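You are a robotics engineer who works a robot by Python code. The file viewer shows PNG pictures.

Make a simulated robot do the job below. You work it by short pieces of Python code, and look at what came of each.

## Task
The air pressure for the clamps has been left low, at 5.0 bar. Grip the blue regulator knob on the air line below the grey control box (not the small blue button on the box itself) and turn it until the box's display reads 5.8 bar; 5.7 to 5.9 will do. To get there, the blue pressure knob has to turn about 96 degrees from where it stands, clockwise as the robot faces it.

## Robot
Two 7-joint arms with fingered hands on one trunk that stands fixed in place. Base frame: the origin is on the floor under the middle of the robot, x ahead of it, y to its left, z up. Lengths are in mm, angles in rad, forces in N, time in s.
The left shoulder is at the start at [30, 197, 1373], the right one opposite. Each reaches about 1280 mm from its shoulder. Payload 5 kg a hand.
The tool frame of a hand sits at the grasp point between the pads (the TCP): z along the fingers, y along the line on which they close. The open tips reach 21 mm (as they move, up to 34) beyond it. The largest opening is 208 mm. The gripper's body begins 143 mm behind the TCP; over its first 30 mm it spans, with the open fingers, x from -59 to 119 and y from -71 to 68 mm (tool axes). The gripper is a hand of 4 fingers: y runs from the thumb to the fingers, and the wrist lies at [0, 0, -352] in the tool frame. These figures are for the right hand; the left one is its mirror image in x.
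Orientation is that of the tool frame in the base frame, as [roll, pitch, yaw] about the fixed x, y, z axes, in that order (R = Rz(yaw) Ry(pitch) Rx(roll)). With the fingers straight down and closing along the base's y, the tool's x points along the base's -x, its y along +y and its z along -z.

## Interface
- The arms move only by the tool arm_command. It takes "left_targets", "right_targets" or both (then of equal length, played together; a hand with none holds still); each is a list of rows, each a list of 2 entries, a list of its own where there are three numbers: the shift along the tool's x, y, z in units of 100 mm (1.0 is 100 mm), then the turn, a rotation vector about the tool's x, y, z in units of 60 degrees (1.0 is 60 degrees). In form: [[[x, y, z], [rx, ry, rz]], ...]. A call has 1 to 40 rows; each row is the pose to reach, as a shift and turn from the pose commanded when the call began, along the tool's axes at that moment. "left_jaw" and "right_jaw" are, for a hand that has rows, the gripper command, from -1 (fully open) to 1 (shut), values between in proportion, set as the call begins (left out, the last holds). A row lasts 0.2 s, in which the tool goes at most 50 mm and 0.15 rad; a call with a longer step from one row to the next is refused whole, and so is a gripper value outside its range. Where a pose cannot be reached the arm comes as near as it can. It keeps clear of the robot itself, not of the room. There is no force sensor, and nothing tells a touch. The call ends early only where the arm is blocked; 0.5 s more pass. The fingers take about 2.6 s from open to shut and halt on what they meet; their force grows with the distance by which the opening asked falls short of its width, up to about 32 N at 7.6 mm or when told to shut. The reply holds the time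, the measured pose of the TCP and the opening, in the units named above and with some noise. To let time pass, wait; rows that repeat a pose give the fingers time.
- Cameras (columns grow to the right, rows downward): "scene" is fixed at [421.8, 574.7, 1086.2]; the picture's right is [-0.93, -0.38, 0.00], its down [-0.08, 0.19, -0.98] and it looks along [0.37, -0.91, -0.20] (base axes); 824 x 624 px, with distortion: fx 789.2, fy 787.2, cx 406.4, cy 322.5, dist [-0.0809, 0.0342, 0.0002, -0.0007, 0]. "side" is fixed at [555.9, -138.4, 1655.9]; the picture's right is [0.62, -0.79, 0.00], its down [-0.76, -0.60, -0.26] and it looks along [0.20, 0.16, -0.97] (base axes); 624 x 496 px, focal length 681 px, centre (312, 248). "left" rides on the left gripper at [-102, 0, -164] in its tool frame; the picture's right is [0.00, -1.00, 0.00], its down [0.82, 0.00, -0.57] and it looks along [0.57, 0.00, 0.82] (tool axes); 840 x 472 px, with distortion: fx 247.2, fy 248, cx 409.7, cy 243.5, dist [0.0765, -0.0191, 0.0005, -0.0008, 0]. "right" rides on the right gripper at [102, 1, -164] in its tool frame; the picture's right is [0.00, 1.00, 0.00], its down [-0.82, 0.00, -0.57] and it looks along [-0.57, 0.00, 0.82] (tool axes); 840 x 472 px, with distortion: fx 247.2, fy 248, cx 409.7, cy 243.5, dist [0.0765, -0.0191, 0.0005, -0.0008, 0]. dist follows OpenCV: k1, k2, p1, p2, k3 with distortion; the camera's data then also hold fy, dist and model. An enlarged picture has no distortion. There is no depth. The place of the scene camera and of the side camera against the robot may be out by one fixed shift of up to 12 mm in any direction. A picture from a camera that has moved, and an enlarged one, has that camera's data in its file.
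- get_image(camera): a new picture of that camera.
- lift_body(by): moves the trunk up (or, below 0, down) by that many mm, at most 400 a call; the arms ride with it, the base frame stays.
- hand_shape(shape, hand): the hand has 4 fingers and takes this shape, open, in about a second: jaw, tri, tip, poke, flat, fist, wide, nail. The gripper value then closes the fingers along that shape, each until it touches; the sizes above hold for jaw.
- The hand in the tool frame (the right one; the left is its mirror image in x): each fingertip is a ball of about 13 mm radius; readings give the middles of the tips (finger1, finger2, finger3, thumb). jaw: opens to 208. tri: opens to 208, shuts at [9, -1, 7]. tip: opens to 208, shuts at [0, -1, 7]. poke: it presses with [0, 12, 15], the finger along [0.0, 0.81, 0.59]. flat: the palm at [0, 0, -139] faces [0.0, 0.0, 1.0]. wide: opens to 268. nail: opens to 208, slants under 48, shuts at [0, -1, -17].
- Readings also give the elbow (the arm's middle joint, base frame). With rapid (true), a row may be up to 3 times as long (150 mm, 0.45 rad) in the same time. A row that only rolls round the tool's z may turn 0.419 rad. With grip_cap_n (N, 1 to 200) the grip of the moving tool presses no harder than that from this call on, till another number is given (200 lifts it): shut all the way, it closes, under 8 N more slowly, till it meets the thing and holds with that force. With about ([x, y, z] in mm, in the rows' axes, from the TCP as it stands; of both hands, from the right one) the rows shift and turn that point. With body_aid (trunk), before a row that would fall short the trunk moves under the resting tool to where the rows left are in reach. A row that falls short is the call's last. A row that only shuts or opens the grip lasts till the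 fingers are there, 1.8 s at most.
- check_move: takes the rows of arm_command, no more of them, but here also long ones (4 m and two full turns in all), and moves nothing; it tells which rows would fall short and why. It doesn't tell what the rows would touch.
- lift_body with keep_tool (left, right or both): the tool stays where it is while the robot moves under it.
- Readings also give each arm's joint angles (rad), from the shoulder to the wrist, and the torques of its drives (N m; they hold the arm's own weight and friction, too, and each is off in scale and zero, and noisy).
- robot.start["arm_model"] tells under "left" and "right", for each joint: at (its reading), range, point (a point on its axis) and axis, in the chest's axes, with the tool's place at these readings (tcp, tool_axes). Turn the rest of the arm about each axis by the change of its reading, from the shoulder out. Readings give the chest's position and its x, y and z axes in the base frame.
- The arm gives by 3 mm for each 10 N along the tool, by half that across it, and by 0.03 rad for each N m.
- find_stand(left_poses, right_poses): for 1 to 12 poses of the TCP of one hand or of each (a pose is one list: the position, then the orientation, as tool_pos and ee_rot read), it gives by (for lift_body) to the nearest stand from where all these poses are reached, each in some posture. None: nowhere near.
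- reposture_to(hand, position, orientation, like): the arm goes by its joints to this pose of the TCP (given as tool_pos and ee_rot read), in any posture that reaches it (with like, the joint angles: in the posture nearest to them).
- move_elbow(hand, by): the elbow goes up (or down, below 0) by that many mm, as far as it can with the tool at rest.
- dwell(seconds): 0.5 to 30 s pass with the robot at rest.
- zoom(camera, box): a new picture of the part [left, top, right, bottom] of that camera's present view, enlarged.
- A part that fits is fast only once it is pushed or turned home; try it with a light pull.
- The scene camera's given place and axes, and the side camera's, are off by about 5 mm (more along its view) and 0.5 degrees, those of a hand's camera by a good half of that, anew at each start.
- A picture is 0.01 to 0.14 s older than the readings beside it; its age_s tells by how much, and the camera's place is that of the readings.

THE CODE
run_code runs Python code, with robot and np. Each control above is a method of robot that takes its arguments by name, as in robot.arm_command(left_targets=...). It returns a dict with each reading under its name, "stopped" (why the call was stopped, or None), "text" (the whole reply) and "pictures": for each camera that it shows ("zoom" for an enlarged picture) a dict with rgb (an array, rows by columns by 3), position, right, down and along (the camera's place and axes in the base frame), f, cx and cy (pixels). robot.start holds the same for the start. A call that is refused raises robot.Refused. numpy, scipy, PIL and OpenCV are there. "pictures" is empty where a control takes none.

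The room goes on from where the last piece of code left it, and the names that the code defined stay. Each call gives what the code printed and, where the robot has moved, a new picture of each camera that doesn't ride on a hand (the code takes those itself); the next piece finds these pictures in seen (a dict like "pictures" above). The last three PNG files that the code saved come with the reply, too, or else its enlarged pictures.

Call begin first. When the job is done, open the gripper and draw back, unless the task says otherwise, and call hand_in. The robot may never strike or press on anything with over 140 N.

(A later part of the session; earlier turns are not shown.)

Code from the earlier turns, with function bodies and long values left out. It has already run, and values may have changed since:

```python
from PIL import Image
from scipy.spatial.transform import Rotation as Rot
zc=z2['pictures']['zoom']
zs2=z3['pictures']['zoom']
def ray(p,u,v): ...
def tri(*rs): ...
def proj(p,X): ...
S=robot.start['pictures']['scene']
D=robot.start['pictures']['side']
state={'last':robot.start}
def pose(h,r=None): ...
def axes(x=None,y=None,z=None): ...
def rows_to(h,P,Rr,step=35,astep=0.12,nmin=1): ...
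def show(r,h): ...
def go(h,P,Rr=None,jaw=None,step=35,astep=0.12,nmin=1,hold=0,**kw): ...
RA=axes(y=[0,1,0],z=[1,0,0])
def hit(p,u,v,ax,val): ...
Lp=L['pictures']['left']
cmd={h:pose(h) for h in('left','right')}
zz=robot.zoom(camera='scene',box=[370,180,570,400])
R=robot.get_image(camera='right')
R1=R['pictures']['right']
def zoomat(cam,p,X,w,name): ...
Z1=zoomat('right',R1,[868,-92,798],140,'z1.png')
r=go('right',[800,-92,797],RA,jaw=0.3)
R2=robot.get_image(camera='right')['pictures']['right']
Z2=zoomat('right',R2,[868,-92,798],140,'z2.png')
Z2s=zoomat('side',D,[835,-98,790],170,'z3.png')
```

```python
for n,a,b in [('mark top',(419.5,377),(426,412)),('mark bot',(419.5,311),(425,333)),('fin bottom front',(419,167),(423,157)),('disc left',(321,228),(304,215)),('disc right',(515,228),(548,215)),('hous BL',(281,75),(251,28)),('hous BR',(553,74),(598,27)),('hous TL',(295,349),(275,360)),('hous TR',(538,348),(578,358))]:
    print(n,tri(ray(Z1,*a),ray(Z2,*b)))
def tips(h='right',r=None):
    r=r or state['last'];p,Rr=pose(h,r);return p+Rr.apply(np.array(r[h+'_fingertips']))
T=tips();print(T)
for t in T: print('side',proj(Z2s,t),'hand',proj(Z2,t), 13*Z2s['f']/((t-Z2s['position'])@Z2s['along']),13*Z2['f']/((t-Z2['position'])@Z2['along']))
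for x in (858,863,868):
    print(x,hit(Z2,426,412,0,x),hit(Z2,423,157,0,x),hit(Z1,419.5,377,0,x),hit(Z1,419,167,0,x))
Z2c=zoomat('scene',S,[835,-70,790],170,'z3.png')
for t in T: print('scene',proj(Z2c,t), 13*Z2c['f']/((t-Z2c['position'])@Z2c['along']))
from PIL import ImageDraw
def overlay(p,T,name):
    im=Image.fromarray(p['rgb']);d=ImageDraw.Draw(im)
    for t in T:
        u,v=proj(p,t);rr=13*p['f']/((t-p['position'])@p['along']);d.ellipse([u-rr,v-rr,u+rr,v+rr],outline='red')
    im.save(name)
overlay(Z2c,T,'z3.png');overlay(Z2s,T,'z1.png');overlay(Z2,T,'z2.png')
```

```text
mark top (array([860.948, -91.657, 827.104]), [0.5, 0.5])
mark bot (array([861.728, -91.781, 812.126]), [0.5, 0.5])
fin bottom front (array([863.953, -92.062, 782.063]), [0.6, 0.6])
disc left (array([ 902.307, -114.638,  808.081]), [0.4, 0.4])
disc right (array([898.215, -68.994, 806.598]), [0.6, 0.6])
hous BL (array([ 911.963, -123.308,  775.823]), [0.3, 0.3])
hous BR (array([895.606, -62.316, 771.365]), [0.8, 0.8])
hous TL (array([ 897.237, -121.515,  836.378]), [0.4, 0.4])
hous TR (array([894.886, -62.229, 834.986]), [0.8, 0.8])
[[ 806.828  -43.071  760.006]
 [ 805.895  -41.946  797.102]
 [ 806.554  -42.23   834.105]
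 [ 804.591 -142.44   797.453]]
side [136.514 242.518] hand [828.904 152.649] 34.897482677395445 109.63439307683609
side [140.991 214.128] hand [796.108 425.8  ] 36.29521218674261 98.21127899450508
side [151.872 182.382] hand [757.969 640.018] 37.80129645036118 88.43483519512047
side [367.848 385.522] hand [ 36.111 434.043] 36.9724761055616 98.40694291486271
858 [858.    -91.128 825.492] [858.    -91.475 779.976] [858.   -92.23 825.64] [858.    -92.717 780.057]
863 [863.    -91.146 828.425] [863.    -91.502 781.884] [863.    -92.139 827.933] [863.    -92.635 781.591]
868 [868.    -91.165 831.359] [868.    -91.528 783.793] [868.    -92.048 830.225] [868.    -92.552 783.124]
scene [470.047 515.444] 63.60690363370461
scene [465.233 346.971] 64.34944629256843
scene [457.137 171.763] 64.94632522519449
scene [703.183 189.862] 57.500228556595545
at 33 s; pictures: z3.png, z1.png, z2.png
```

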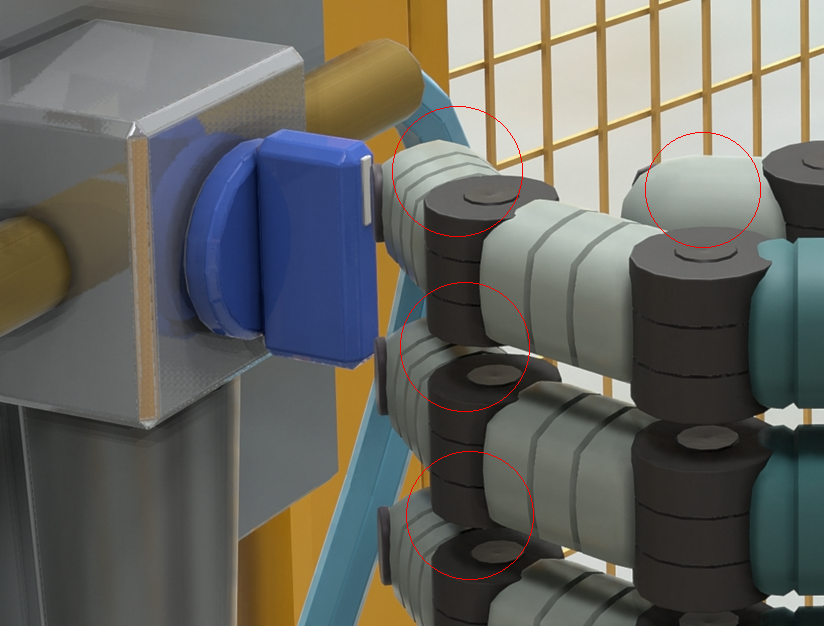

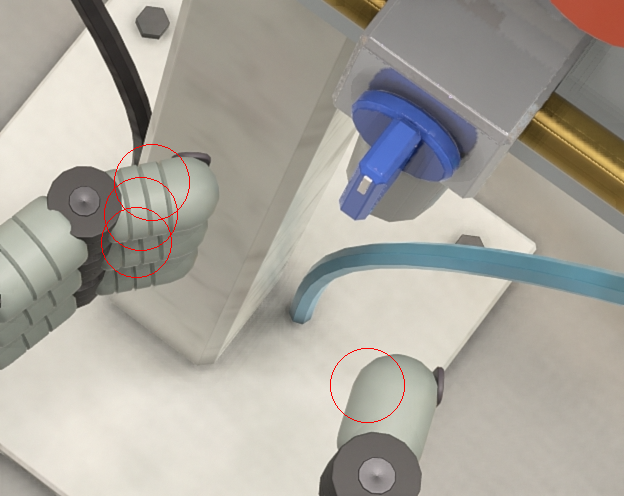

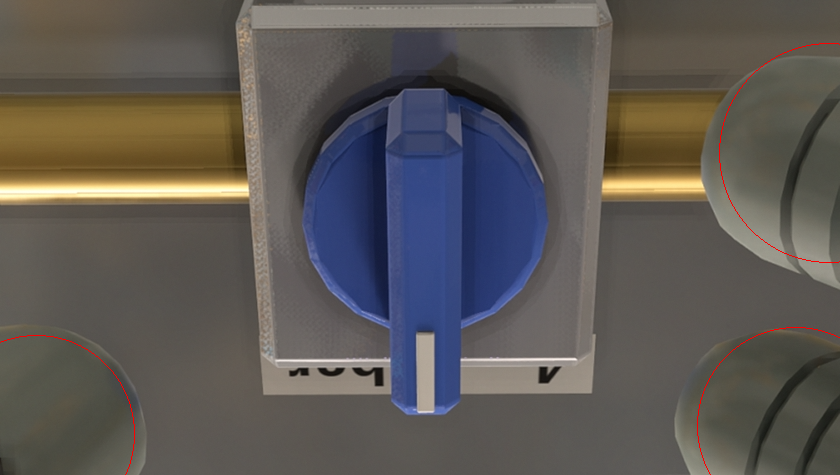

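```python
def sh(p,d):
    q=dict(p);q['position']=np.array(p['position'])+d;return q
dside=-(D['right']*10.8+D['down']*2.9); dscene=-(S['right']*-3.5+S['down']*7.2)
print(dside,dscene)
a,b=sh(zc,dscene),sh(zs2,dside)
for n,pa,pb,p1,p2 in [('mark top',(537,250),(214,301),(419.5,377),(426,412)),('mark bot',(541,339),(200,336),(419.5,311),(425,333)),('fin bottom front',(537,510),(170,378),(419,167),(423,157))]:
    print(n,tri(ray(a,*pa),ray(b,*pb)),tri(ray(a,*pa),ray(b,*pb),ray(Z1,*p1),ray(Z2,*p2)))
overlay(sh(Z2c,dscene),T,'z3.png');overlay(sh(Z2s,dside),T,'z1.png')
# fin size from hand cam
for x in (862,888):
    print(x,hit(Z2,386,200,0,x),hit(Z2,462,200,0,x),hit(Z2,304,215,0,x),hit(Z2,548,215,0,x),hit(Z2,424,89,0,x))
```

```text
[-4.448 10.233  0.74 ] [-2.687 -2.675  7.051]
mark top (array([853.502, -88.809, 823.796]), [0.5, 0.5]) (array([854.039, -90.619, 823.378]), [1.0, 1.8, 1.7, 0.5])
mark bot (array([853.544, -89.539, 807.732]), [0.8, 0.8]) (array([853.639, -90.891, 808.015]), [1.4, 1.3, 1.7, 0.3])
fin bottom front (array([855.296, -88.571, 777.311]), [0.5, 0.5]) (array([855.203, -90.575, 778.282]), [2.1, 1.9, 2.4, 1.1])
862 [862.    -97.444 788.63 ] [862.    -85.283 788.653] [ 862.    -110.696  791.156] [862.    -71.414 791.229] [862.    -91.303 770.701]
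888 [888.    -98.265 799.374] [888.    -84.706 799.4  ] [ 888.    -113.042  802.19 ] [888.    -69.242 802.271] [888.    -91.419 779.384]
at 33 s; pictures: z3.png, z1.png
```

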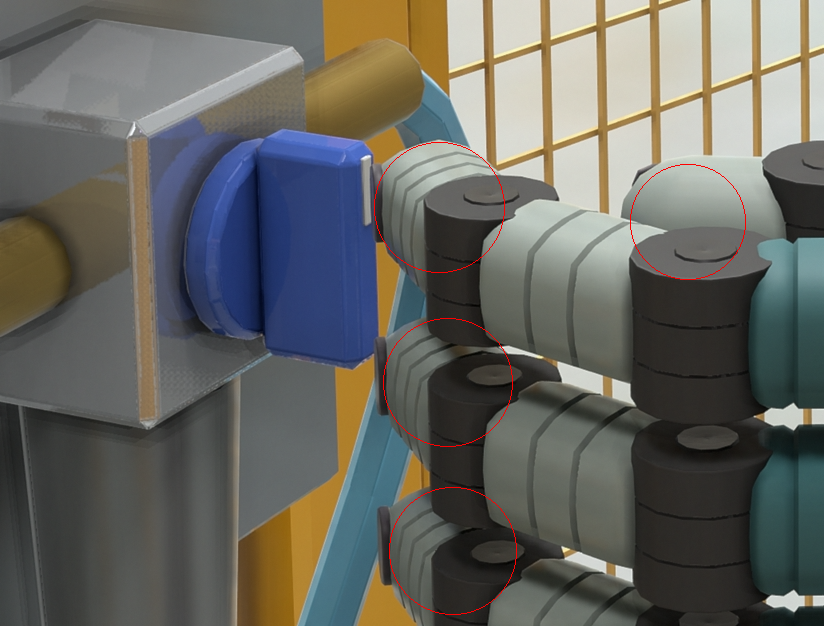

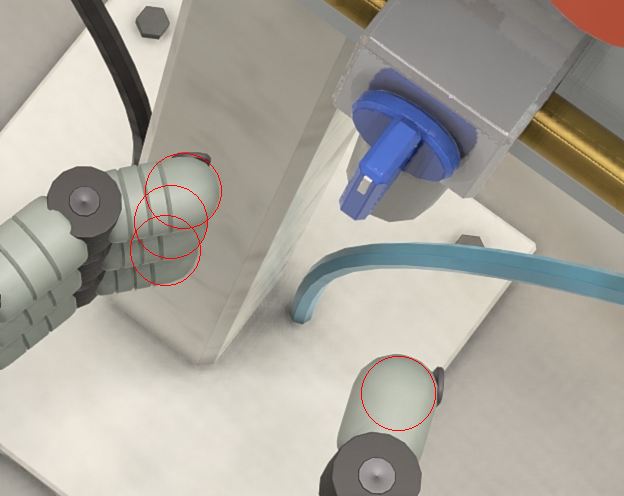

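```python
r=go('right',[820,-90.5,800.5],RA,jaw=0.58,step=15)
r=go('right',[848,-90.5,800.5],RA,step=8,hold=2)
R3=robot.get_image(camera='right')['pictures']['right']
K=np.array([864,-90.5,800.5])
Z3=zoomat('right',R3,K,160,'z2.png')
Z3s=zoomat('side',D,K+[0,-8,-10],110,'z1.png')
Z3c=zoomat('scene',S,K+[0,0,-10],140,'z3.png')
print(tips())
```

```text
right t 33.5 stopped None pos [819.9 -90.6 801.4] open 47.0 
  err [-0.1 -0.1  0.9] roterr deg [-0.012  0.217 -0.057] 
  q [0.426, 1.538, 0.283, 1.845, -0.401, -1.681, -2.272] elbow [473.4, -365.0, 1152.7] 
  tq [-15.91, -30.82, 21.68, 3.22, -2.81, -5.46, 0.21] 
  tips [[37.1, 36.3, 8.2], [0.8, 37.5, 9.0], [-36.5, 36.4, 8.7], [0.3, -39.1, 4.7]]
right t 35.0 stopped None pos [847.9 -90.6 800.2] open 43.1 
  err [-0.1 -0.1 -0.3] roterr deg [-0.014  0.102 -0.057] 
  q [0.412, 1.532, 0.29, 1.784, -0.384, -1.623, -2.253] elbow [477.0, -358.3, 1161.2] 
  tq [-14.95, -31.8, 23.33, 1.9, -2.97, -5.39, 0.06] 
  tips [[37.2, 33.9, 8.1], [1.0, 33.6, 7.4], [-36.8, 33.5, 8.6], [-0.1, -36.8, 6.2]]
[[ 855.968  -56.717  762.977]
 [ 855.332  -57.008  799.178]
 [ 856.599  -57.1    836.976]
 [ 854.063 -127.406  800.298]]
at 35 s; pictures: scene, side, z2.png, z1.png, z3.png
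```

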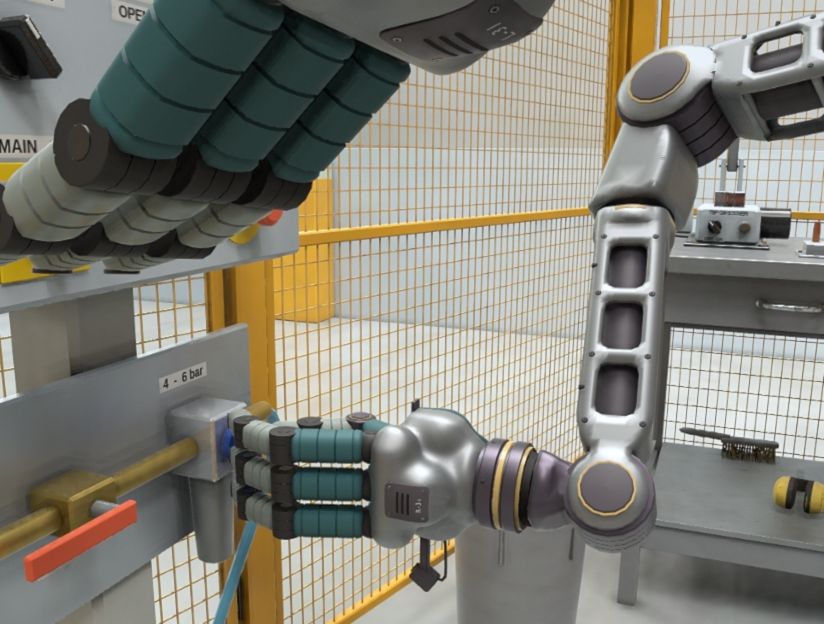

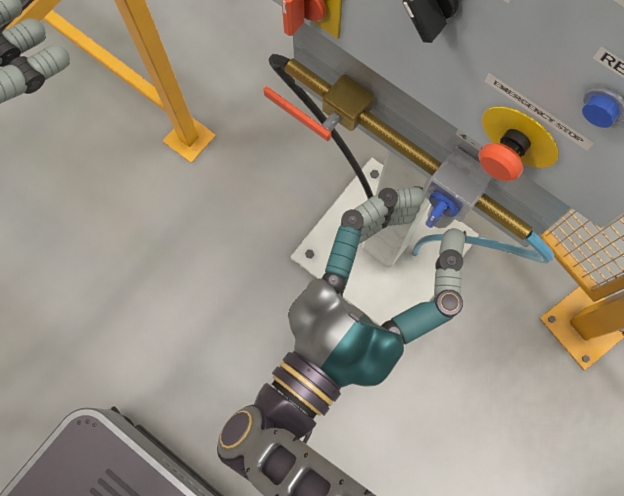

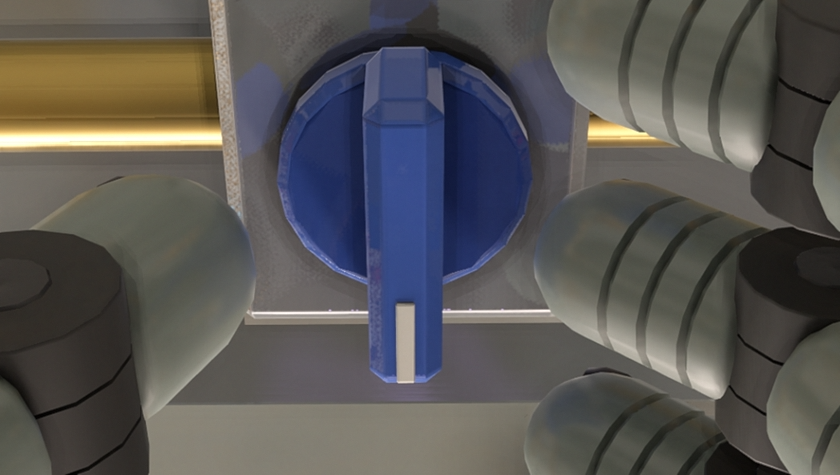

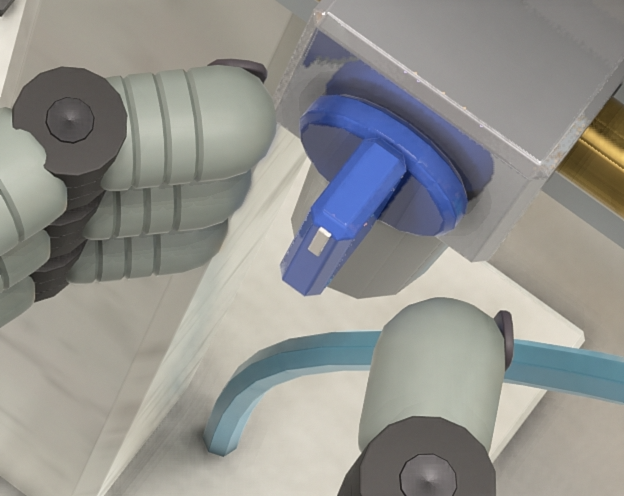

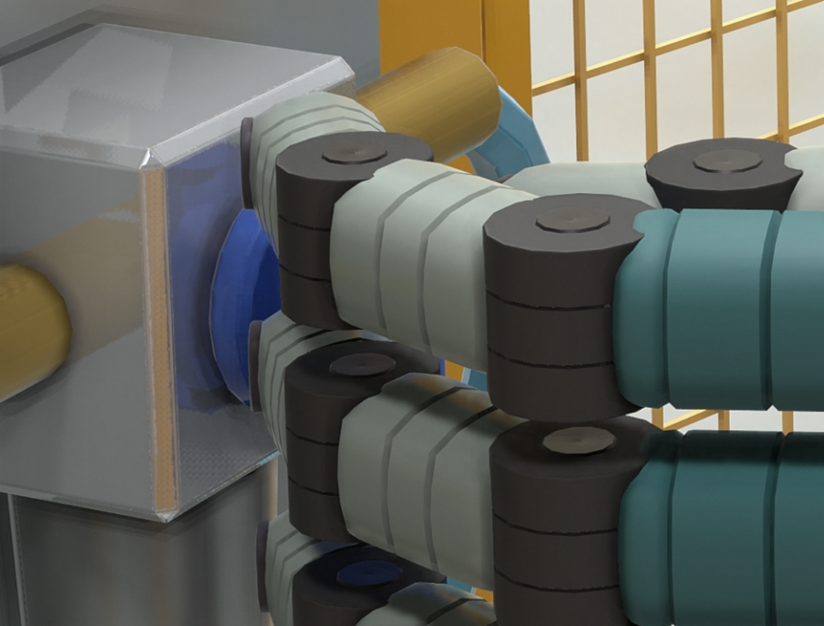

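```python
print(tri(ray(Z1,419.5,377),ray(Z2,426,412),ray(Z3,405.5,382)))
print(tri(ray(Z1,419.5,311),ray(Z2,425,333),ray(Z3,405,303)))
print(tri(ray(Z1,419,167),ray(Z2,423,157),ray(Z3,403,124)))
print('fin top back',tri(ray(a,417,225),ray(b,303,182)))
r=go('right',[855.5,-90.5,801],RA,step=3,hold=2)
T=tips();print(T)
Z4s=zoomat('side',D,K+[0,-8,-10],90,None)
def model(p,name,ang=0,x0=854.5,x1=879.5,c=(-90.5,801),T=None):
    im=Image.fromarray(p['rgb']);d=ImageDraw.Draw(im)
    Rx=Rot.from_rotvec([np.radians(ang),0,0]);C=np.array([0,c[0],c[1]])
    P=lambda v:tuple(proj(p,C+Rx.apply(v)))
    for x in (x0,x1):
        d.line([P([x,sy*6,sz*24.5]) for sy,sz in [(1,1),(1,-1),(-1,-1),(-1,1),(1,1)]],fill='yellow')
    d.line([P([x1,22*np.cos(t),22*np.sin(t)]) for t in np.linspace(0,6.283,40)],fill='lime')
    for t in (T if T is not None else []):
        u,v=proj(p,t);rr=13*p['f']/((t-p['position'])@p['along']);d.ellipse([u-rr,v-rr,u+rr,v+rr],outline='red')
    im.save(name)
model(sh(Z4s,dside),'z1.png',T=T)
R4=robot.get_image(camera='right')['pictures']['right']
Z4=zoomat('right',R4,K,180,None);model(Z4,'z2.png',T=T)
model(sh(zc,dscene),'z3.png')
```

```text
(array([864.306, -92.196, 828.724]), [0.2, 1.1, 1.2])
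(array([865.686, -92.271, 813.827]), [0.2, 1.1, 1.1])
(array([868.722, -92.49 , 783.58 ]), [0.2, 1.1, 0.9])
fin top back (array([877.177, -88.578, 825.233]), [0.3, 0.3])
right t 36.1 stopped None pos [855.5 -89.8 800.8] open 43.1 
  err [ 0.   0.7 -0.2] roterr deg [-0.001 -0.012  0.057] 
  q [0.417, 1.543, 0.302, 1.761, -0.391, -1.604, -2.258] elbow [474.4, -358.6, 1158.0] 
  tq [-15.8, -32.09, 21.76, 2.06, -2.87, -5.26, 0.0] 
  tips [[37.2, 33.9, 8.1], [1.0, 33.6, 7.4], [-36.8, 33.5, 8.6], [-0.1, -36.8, 6.2]]
[[ 863.574  -55.892  763.601]
 [ 862.867  -56.193  799.801]
 [ 864.059  -56.291  837.601]
 [ 861.737 -126.594  800.902]]
at 36 s; pictures: scene, side, z1.png, z2.png, z3.png
```

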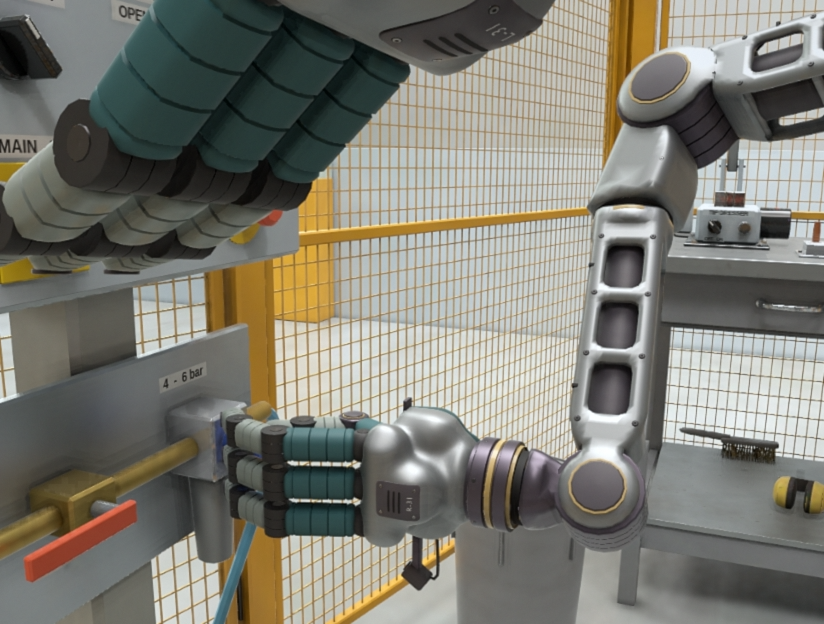

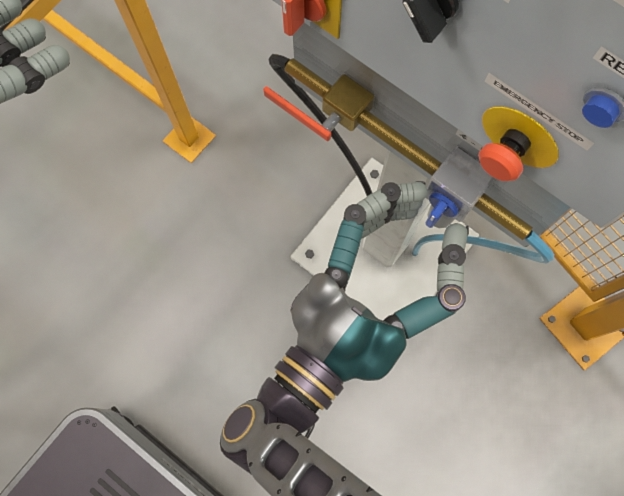

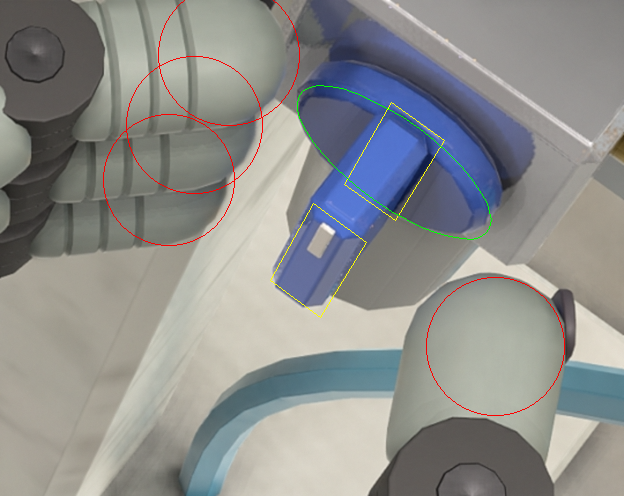

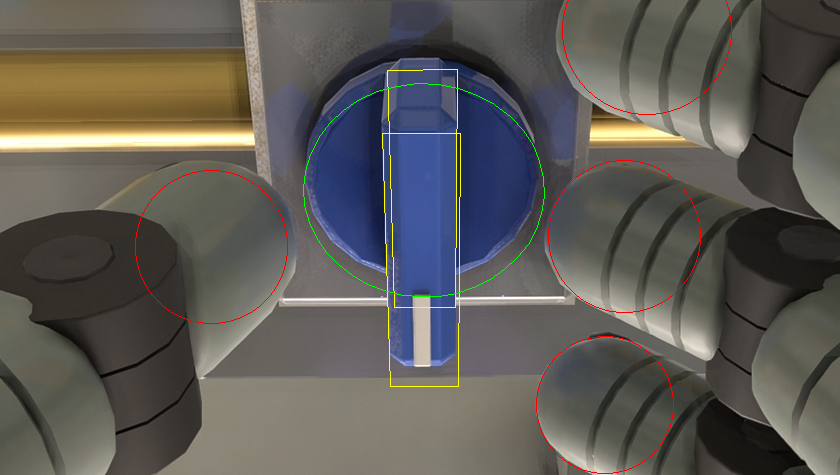

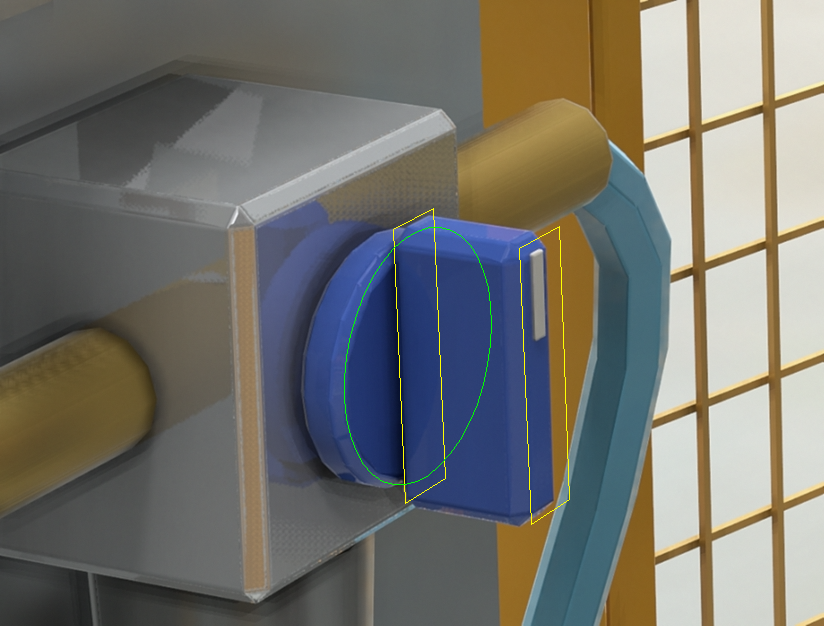

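```python
r=go('right',[857,-90.5,800],RA,step=3,hold=1)
r=go('right',[857,-90.5,800],RA,jaw=1.0,hold=6,grip_cap_n=20)
def look():
    Rr=robot.get_image(camera='right')['pictures']['right']
    zoomat('right',Rr,K,180,'z2.png')
    zoomat('side',D,K+[0,-8,-10],100,'z1.png')
    Lp=robot.get_image(camera='left')['pictures']['left']
    q=zoomat('left',Lp,DISP,200,None)
    Image.fromarray(np.rot90(q['rgb']).copy()).save('disp.png')
DISP=hit(Lp,433,246,0,900);print(DISP)
look()
```

```text
right t 36.7 stopped None pos [856.2 -90.3 800. ] open 43.1 
  err [-0.8  0.2  0. ] roterr deg [0.001 0.046 0.   ] 
  q [0.417, 1.545, 0.3, 1.754, -0.391, -1.599, -2.257] elbow [474.4, -358.6, 1158.0] 
  tq [-15.78, -32.11, 22.17, 2.75, -3.15, -5.31, -0.06] 
  tips [[37.2, 33.9, 8.1], [1.0, 33.6, 7.4], [-36.8, 33.5, 8.6], [-0.1, -36.8, 6.2]]
right t 39.5 stopped None pos [856.8 -92.7 799.9] open 5.7 
  err [-0.2 -2.2 -0.1] roterr deg [ 0.025 -0.038 -0.172] 
  q [0.419, 1.543, 0.298, 1.754, -0.391, -1.599, -2.255] elbow [474.4, -358.6, 1158.0] 
  tq [-17.71, -31.19, 24.14, 3.47, -4.04, -4.13, -0.07] 
  tips [[37.3, 7.5, 5.7], [-0.4, 27.1, 8.7], [-36.7, 6.1, 4.8], [-0.4, -17.3, 4.9]]
[ 900.      92.014 1294.575]
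at 40 s; pictures: scene, side, z2.png, z1.png, disp.png
```

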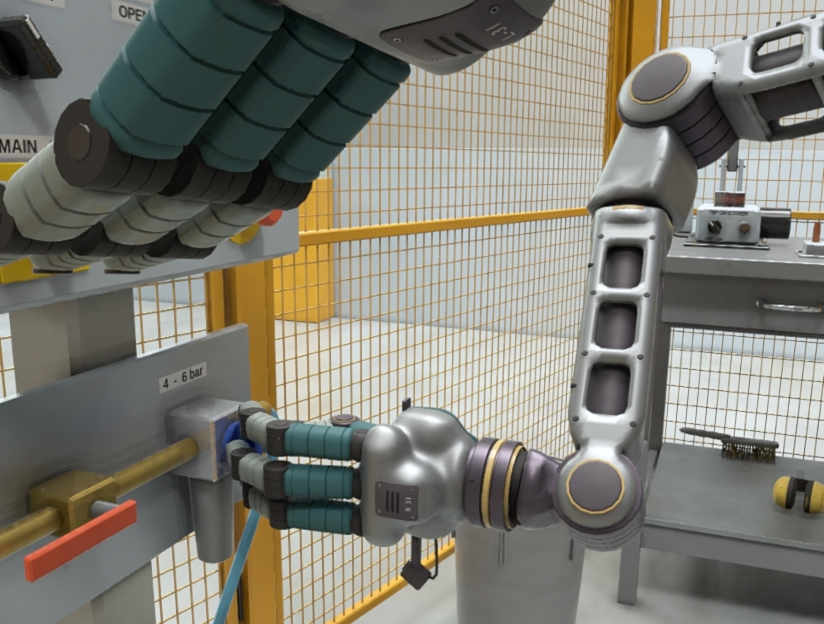

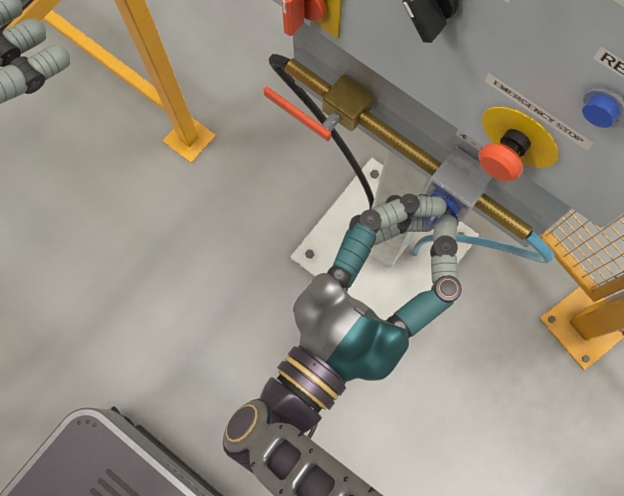

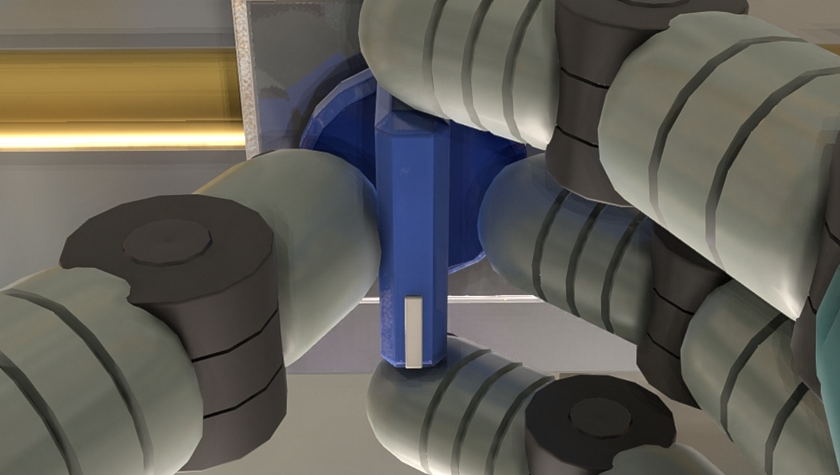

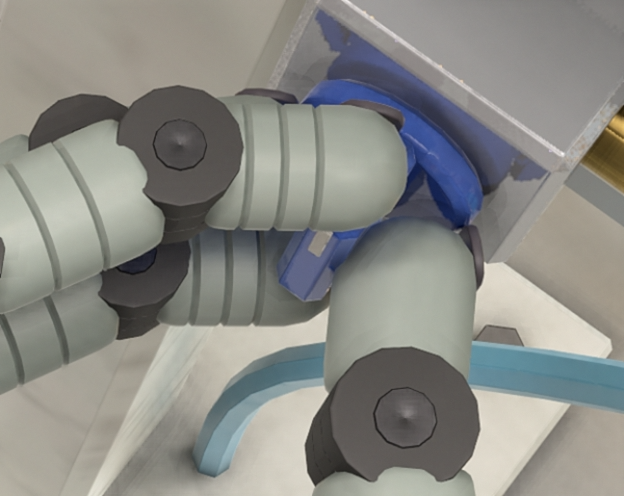

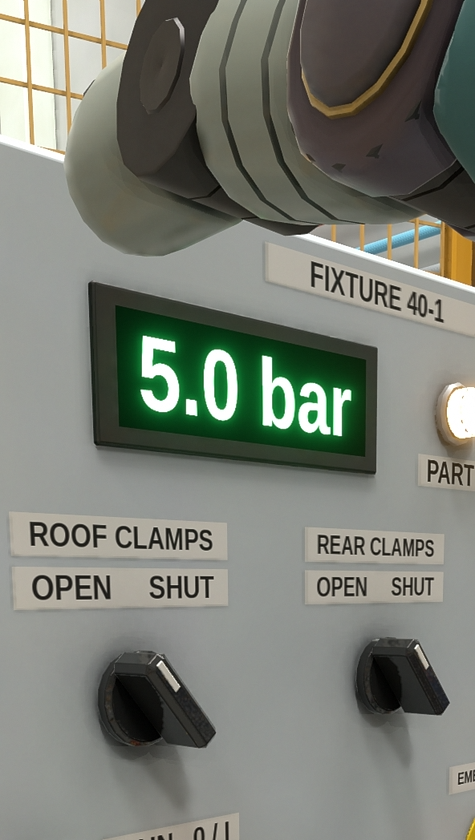

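```python
r=go('right',[857,-90.5,800],RA,jaw=0.62,hold=4)
r=go('right',[853.5,-90.5,800],RA,step=2,hold=1)
r=go('right',[853.5,-90.5,800],RA,jaw=1.0,hold=6,grip_cap_n=20)
look()
```

```text
right t 41.3 stopped None pos [857.2 -90.3 800.9] open 39.1 
  err [0.2 0.2 0.9] roterr deg [-0.009  0.103  0.   ] 
  q [0.417, 1.545, 0.3, 1.754, -0.391, -1.599, -2.257] elbow [474.4, -358.6, 1158.0] 
  tq [-15.16, -32.72, 21.18, 1.67, -2.84, -5.61, -0.04] 
  tips [[37.0, 33.0, 8.4], [0.4, 31.6, 9.0], [-37.6, 32.8, 8.5], [-0.1, -35.5, 6.3]]
right t 42.0 stopped None pos [854.9 -91.1 801.3] open 39.1 
  err [ 1.4 -0.6  1.3] roterr deg [-0.036  0.156 -0.115] 
  q [0.419, 1.543, 0.298, 1.761, -0.391, -1.604, -2.257] elbow [474.4, -358.6, 1158.0] 
  tq [-15.24, -30.79, 22.86, 2.49, -3.05, -5.37, 0.09] 
  tips [[37.0, 33.0, 8.4], [0.4, 31.6, 9.0], [-37.6, 32.8, 8.5], [-0.1, -35.5, 6.3]]
right t 44.8 stopped None pos [855.3 -92.2 799.9] open 1.7 
  err [ 1.8 -1.7 -0.1] roterr deg [-0.001  0.046  0.   ] 
  q [0.419, 1.541, 0.298, 1.761, -0.393, -1.604, -2.255] elbow [474.3, -360.9, 1155.4] 
  tq [-17.29, -30.55, 23.77, 4.73, -3.78, -4.79, 0.03] 
  tips [[37.5, 7.4, 6.5], [0.2, 18.1, 9.4], [-37.6, 3.9, 5.7], [-0.1, -16.0, 5.2]]
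at 45 s; pictures: scene, side, z2.png, z1.png, disp.png
```

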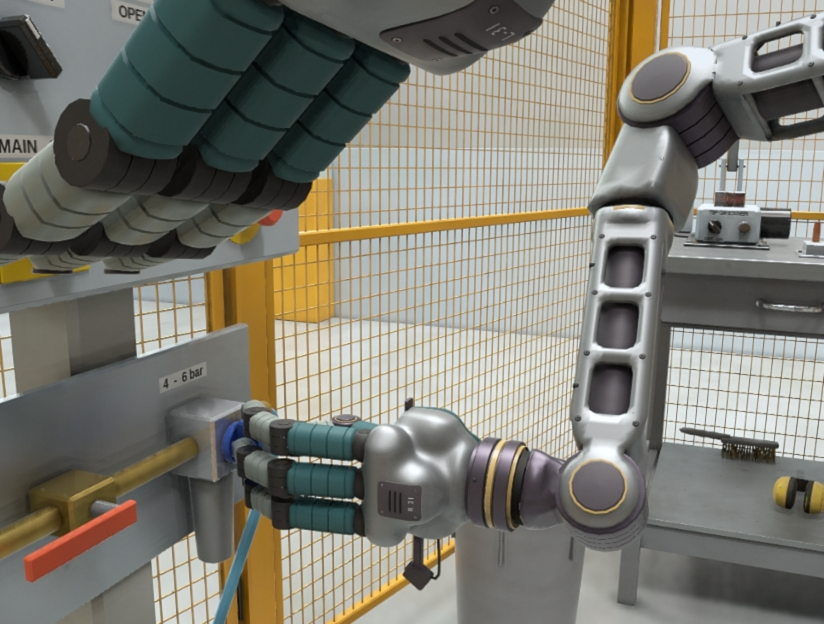

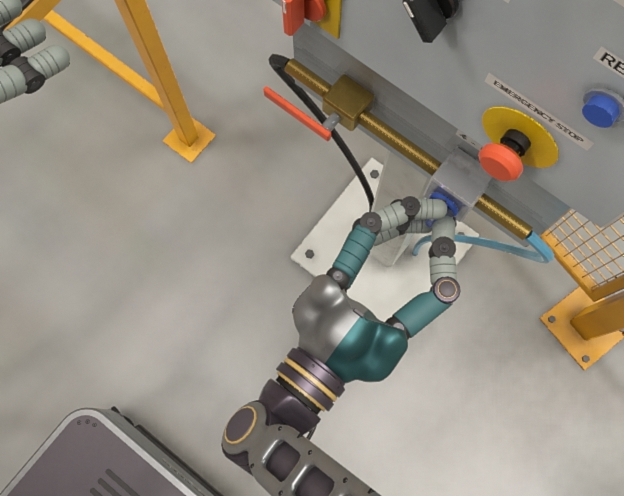

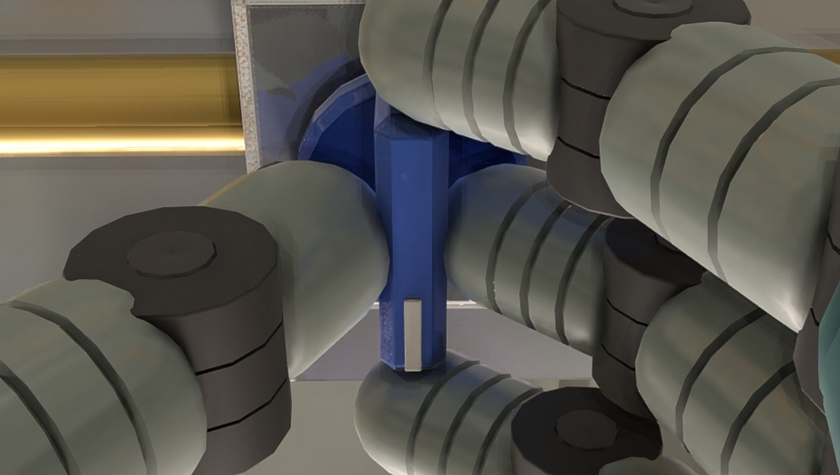

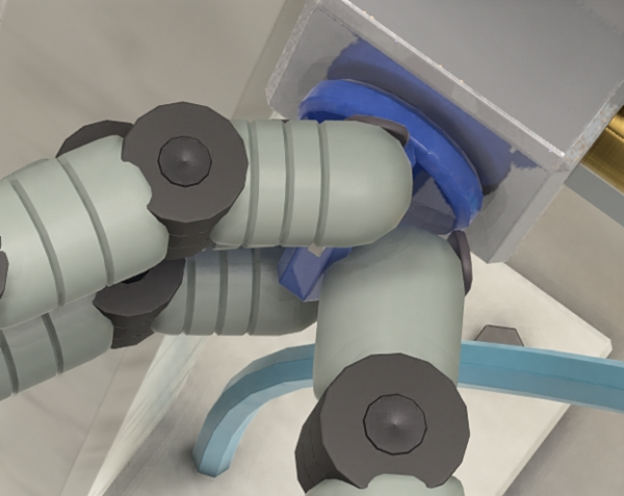

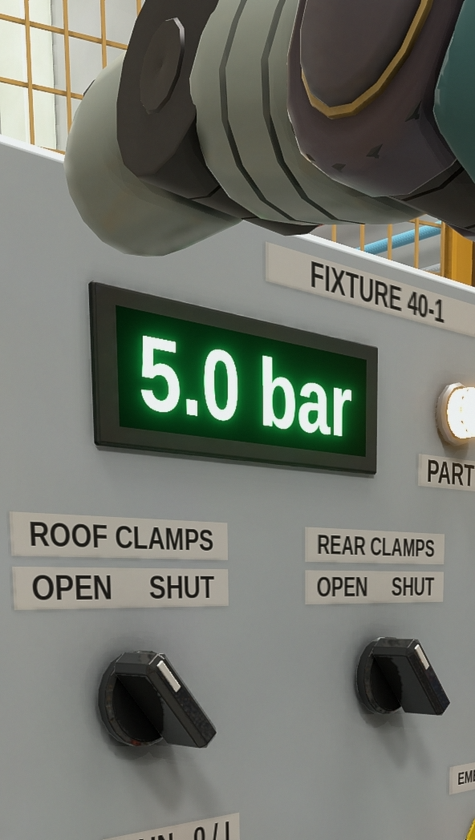

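```python
P0=np.array([853.5,-90.5,800])
def RT(a): return Rot.from_rotvec([np.radians(a),0,0])*RA
print(robot.check_move(right_targets=rows_to('right',P0,RT(115)))['text'])
r=go('right',P0,RT(30),astep=0.05,hold=1)
look()
```

```text
every row is in reach
right fingertips at the last pose, as now bent (base frame): [[859.0, -59.0, 823.0], [862.0, -98.0, 817.0], [859.0, -125.0, 789.0], [858.0, -83.0, 786.0]]
right t 47.4 stopped None pos [854.8 -93.4 800.3] open 1.0 
  err [ 1.3 -2.9  0.3] roterr deg [-0.104 -0.194 -0.052] 
  q [0.539, 1.583, 0.417, 1.765, -0.499, -1.548, -1.861] elbow [449.7, -401.3, 1118.1] 
  tq [-19.36, -31.15, 28.29, 6.8, -4.85, -4.92, 0.07] 
  tips [[37.4, 7.1, 6.8], [0.6, 19.0, 8.7], [-37.6, 3.9, 5.7], [-0.1, -16.0, 5.2]]
at 47 s; pictures: scene, side, z2.png, z1.png, disp.png
```

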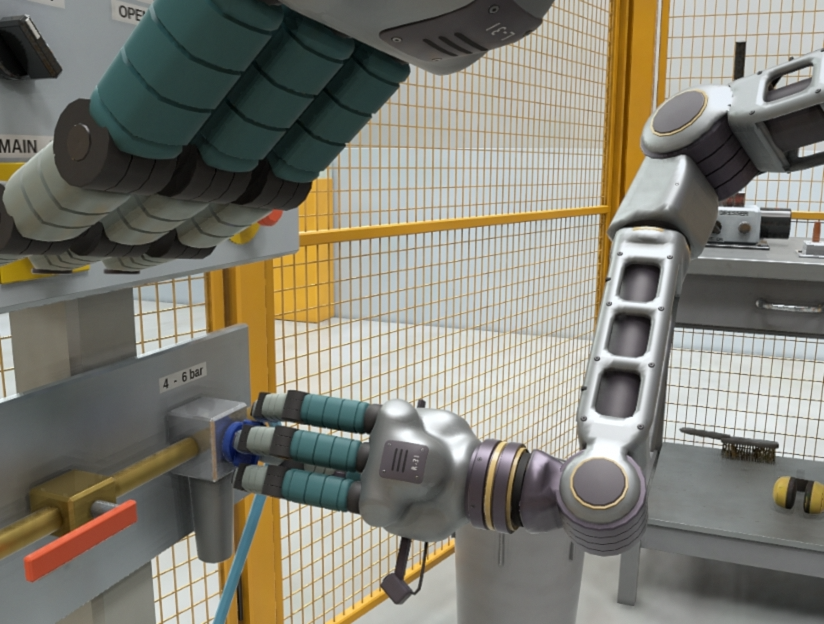

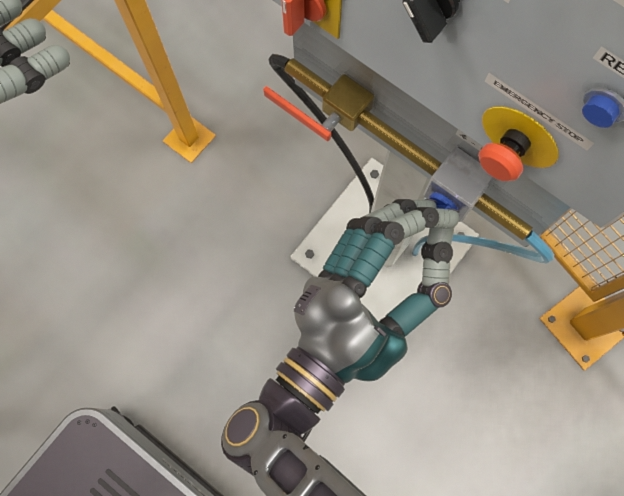

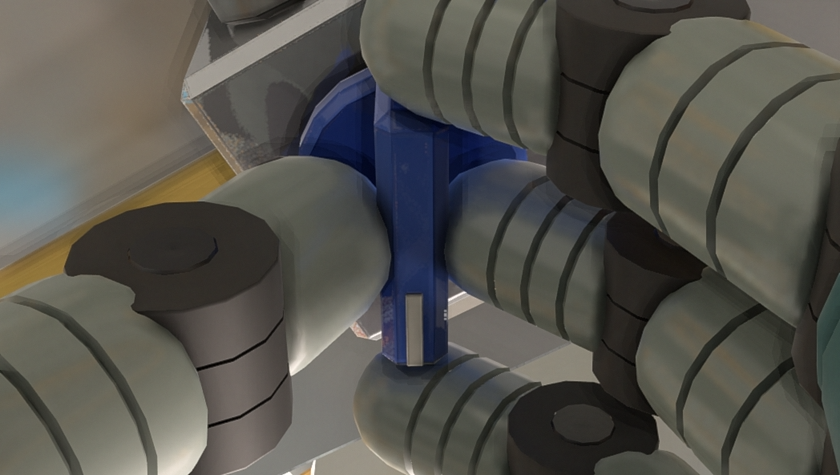

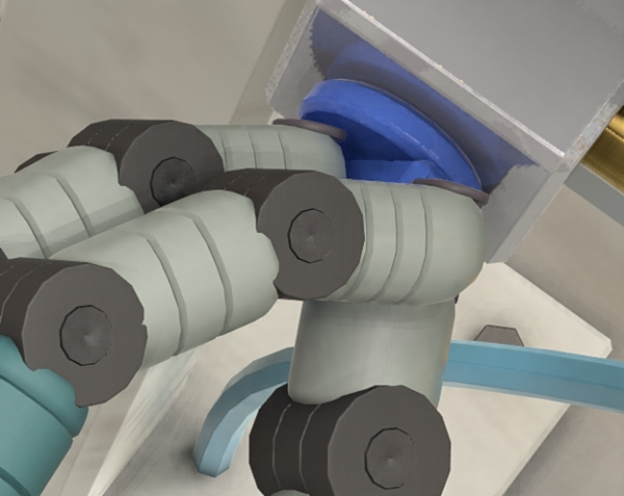

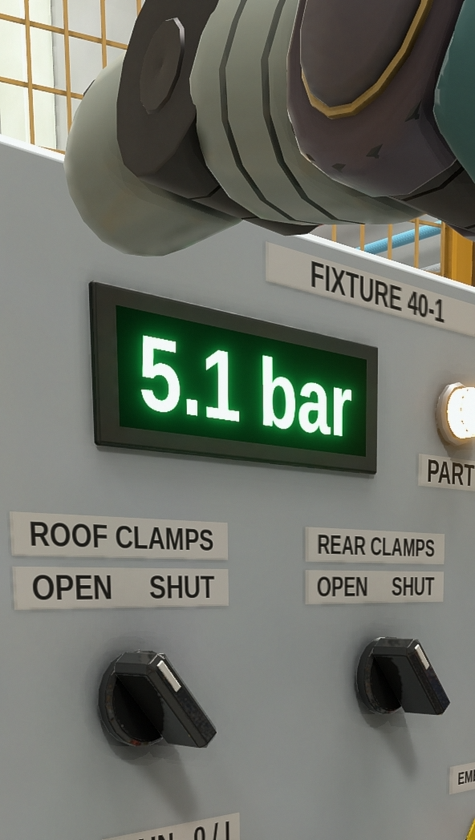

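```python
P0=np.array([854,-92.5,800.3])
r=go('right',P0,RT(30),hold=1)
def disp():
    Lq=robot.get_image(camera='left')['pictures']['left']
    q=zoomat('left',Lq,DISP,140,None)
    im=np.rot90(q['rgb']).copy()
    return im[250:590]
ims=[disp()]
for i in range(2):
    robot.dwell(seconds=2);ims.append(disp())
Image.fromarray(np.hstack(ims)).save('disp.png')
```

```text
right t 48.0 stopped None pos [854.9 -93.7 800.2] open 1.8 
  err [ 0.9 -1.2 -0.1] roterr deg [-0.104 -0.194  0.177] 
  q [0.541, 1.581, 0.414, 1.766, -0.501, -1.545, -1.859] elbow [449.6, -400.1, 1119.7] 
  tq [-17.54, -32.2, 26.41, 6.66, -4.71, -6.08, 0.2] 
  tips [[37.4, 7.1, 6.8], [0.6, 19.0, 8.7], [-37.6, 3.9, 5.7], [-0.1, -16.0, 5.2]]
at 52 s; pictures: scene, side, disp.png
```

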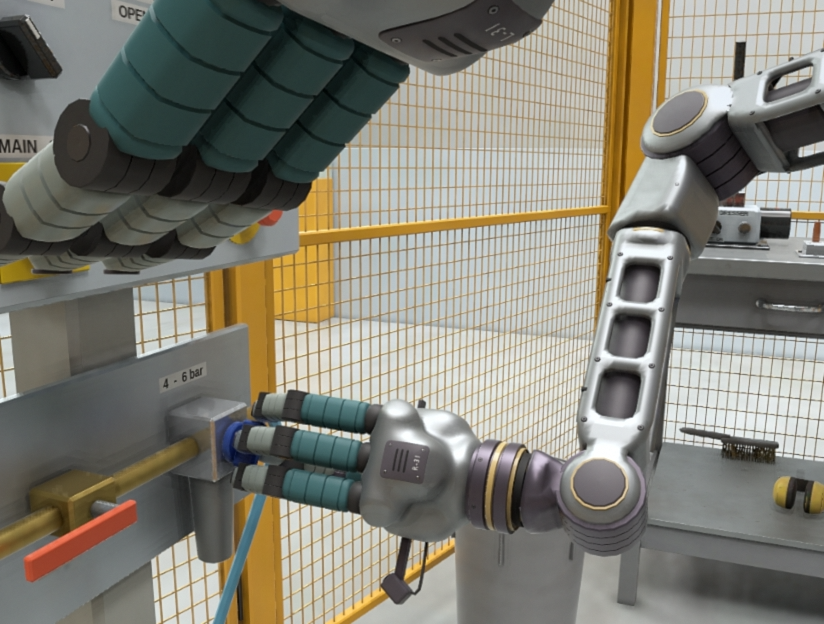

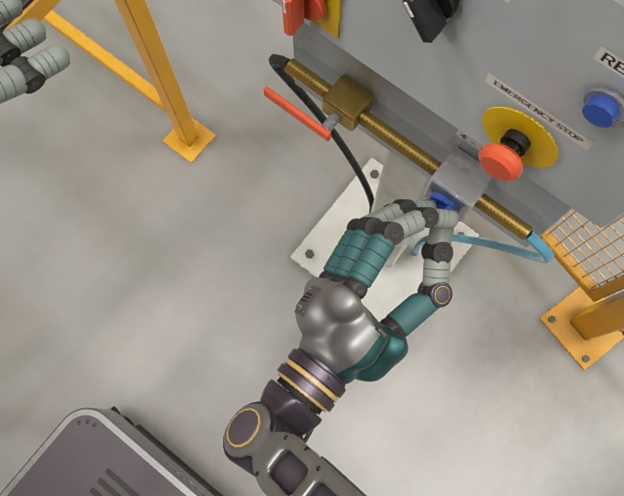

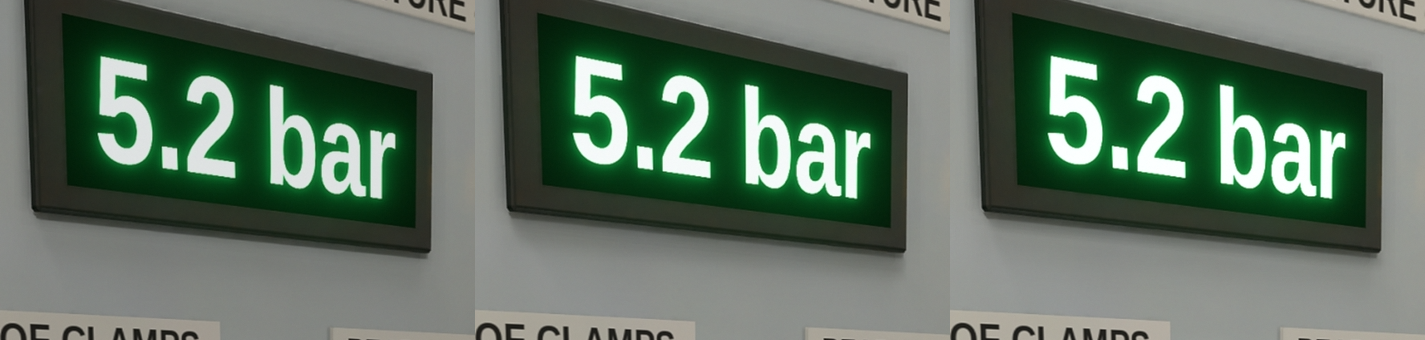

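```python
ims=[]
for a_ in (60,85):
    r=go('right',P0,RT(a_),astep=0.05,hold=1)
    robot.dwell(seconds=3);ims.append(disp())
Rr=robot.get_image(camera='right')['pictures']['right']
zoomat('right',Rr,K,180,'z2.png')
Image.fromarray(np.hstack(ims)).save('disp.png')
```

```text
right t 54.5 stopped None pos [854.9 -92.4 797.7] open 1.5 
  err [ 0.9  0.1 -2.6] roterr deg [-0.309  0.01   0.12 ] 
  q [0.668, 1.653, 0.538, 1.761, -0.609, -1.461, -1.468] elbow [413.5, -428.0, 1078.3] 
  tq [-15.43, -30.49, 32.08, 9.04, -5.39, -6.81, 0.04] 
  tips [[36.8, 8.1, 6.8], [0.6, 19.0, 8.7], [-36.7, 5.5, 5.7], [0.2, -14.6, 4.4]]
right t 59.6 stopped None pos [855.3 -90.3 798. ] open 1.3 
  err [ 1.3  2.2 -2.3] roterr deg [-0.099  0.354 -0.134] 
  q [0.761, 1.714, 0.634, 1.766, -0.677, -1.391, -1.133] elbow [387.7, -450.1, 1039.5] 
  tq [-14.17, -31.4, 34.93, 11.62, -6.28, -7.87, -0.06] 
  tips [[36.8, 8.1, 6.8], [-0.7, 17.4, 8.0], [-37.0, 3.5, 6.0], [0.1, -16.6, 4.7]]
at 63 s; pictures: scene, side, z2.png, disp.png
```

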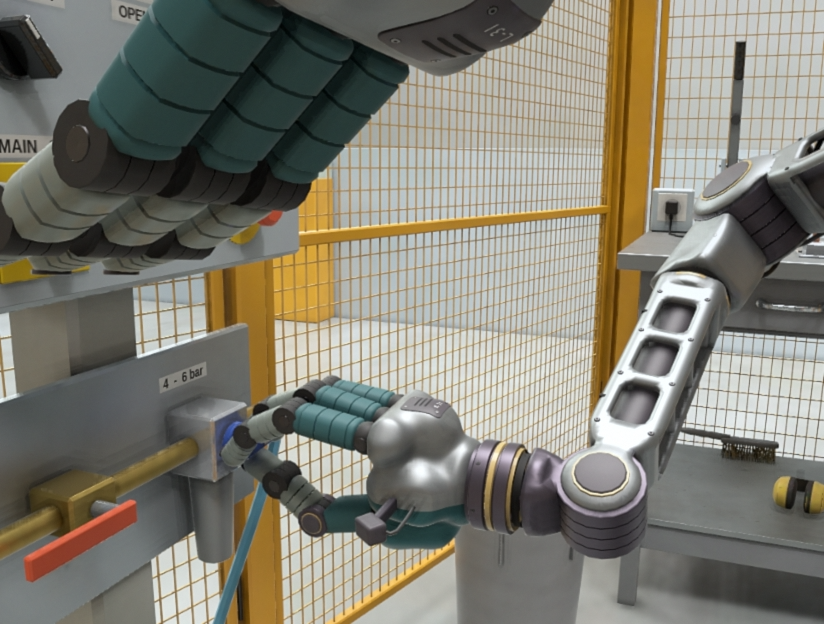

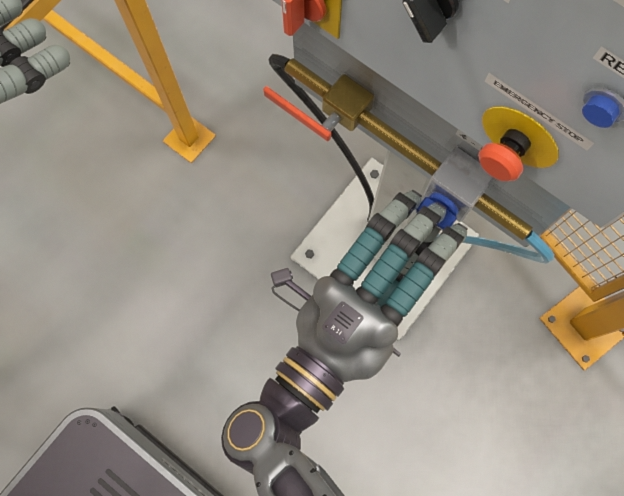

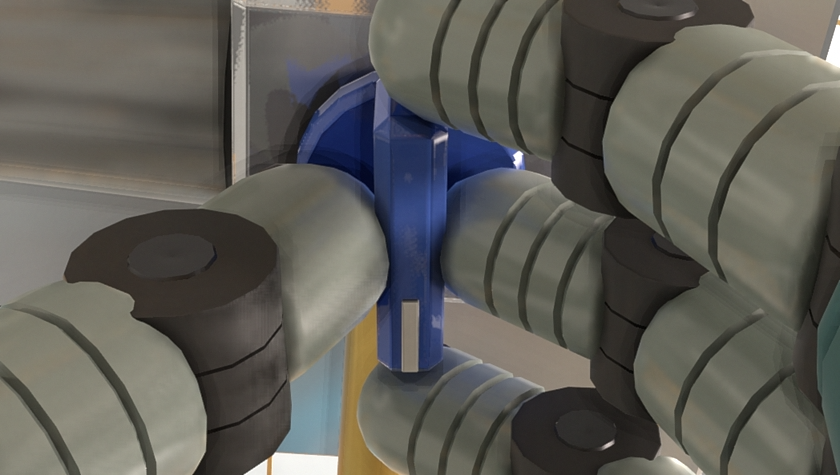

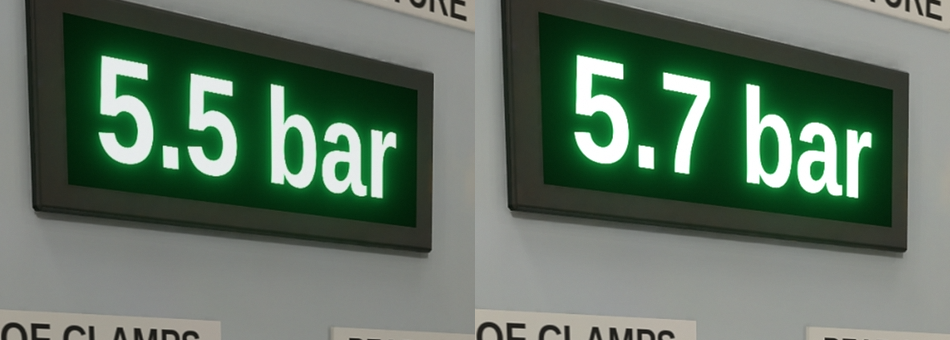

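```python
P1=np.array([854.3,-91,798.7])
r=go('right',P1,RT(96.5),astep=0.04,hold=1)
robot.dwell(seconds=3)
Image.fromarray(disp()).save('disp.png')
Rr=robot.get_image(camera='right')['pictures']['right']
_=zoomat('right',Rr,K,180,'z2.png')
```

```text
right t 64.1 stopped None pos [855.4 -89.8 797.7] open 1.2 
  err [ 1.1  1.2 -1. ] roterr deg [-0.026  0.239  0.211] 
  q [0.81, 1.749, 0.677, 1.763, -0.721, -1.344, -0.977] elbow [370.7, -458.2, 1024.7] 
  tq [-15.02, -28.18, 33.71, 14.43, -5.9, -5.58, 0.02] 
  tips [[36.4, 8.9, 6.9], [-0.7, 17.4, 8.0], [-37.0, 3.5, 6.0], [0.1, -16.6, 4.7]]
at 67 s; pictures: scene, side, disp.png, z2.png
```

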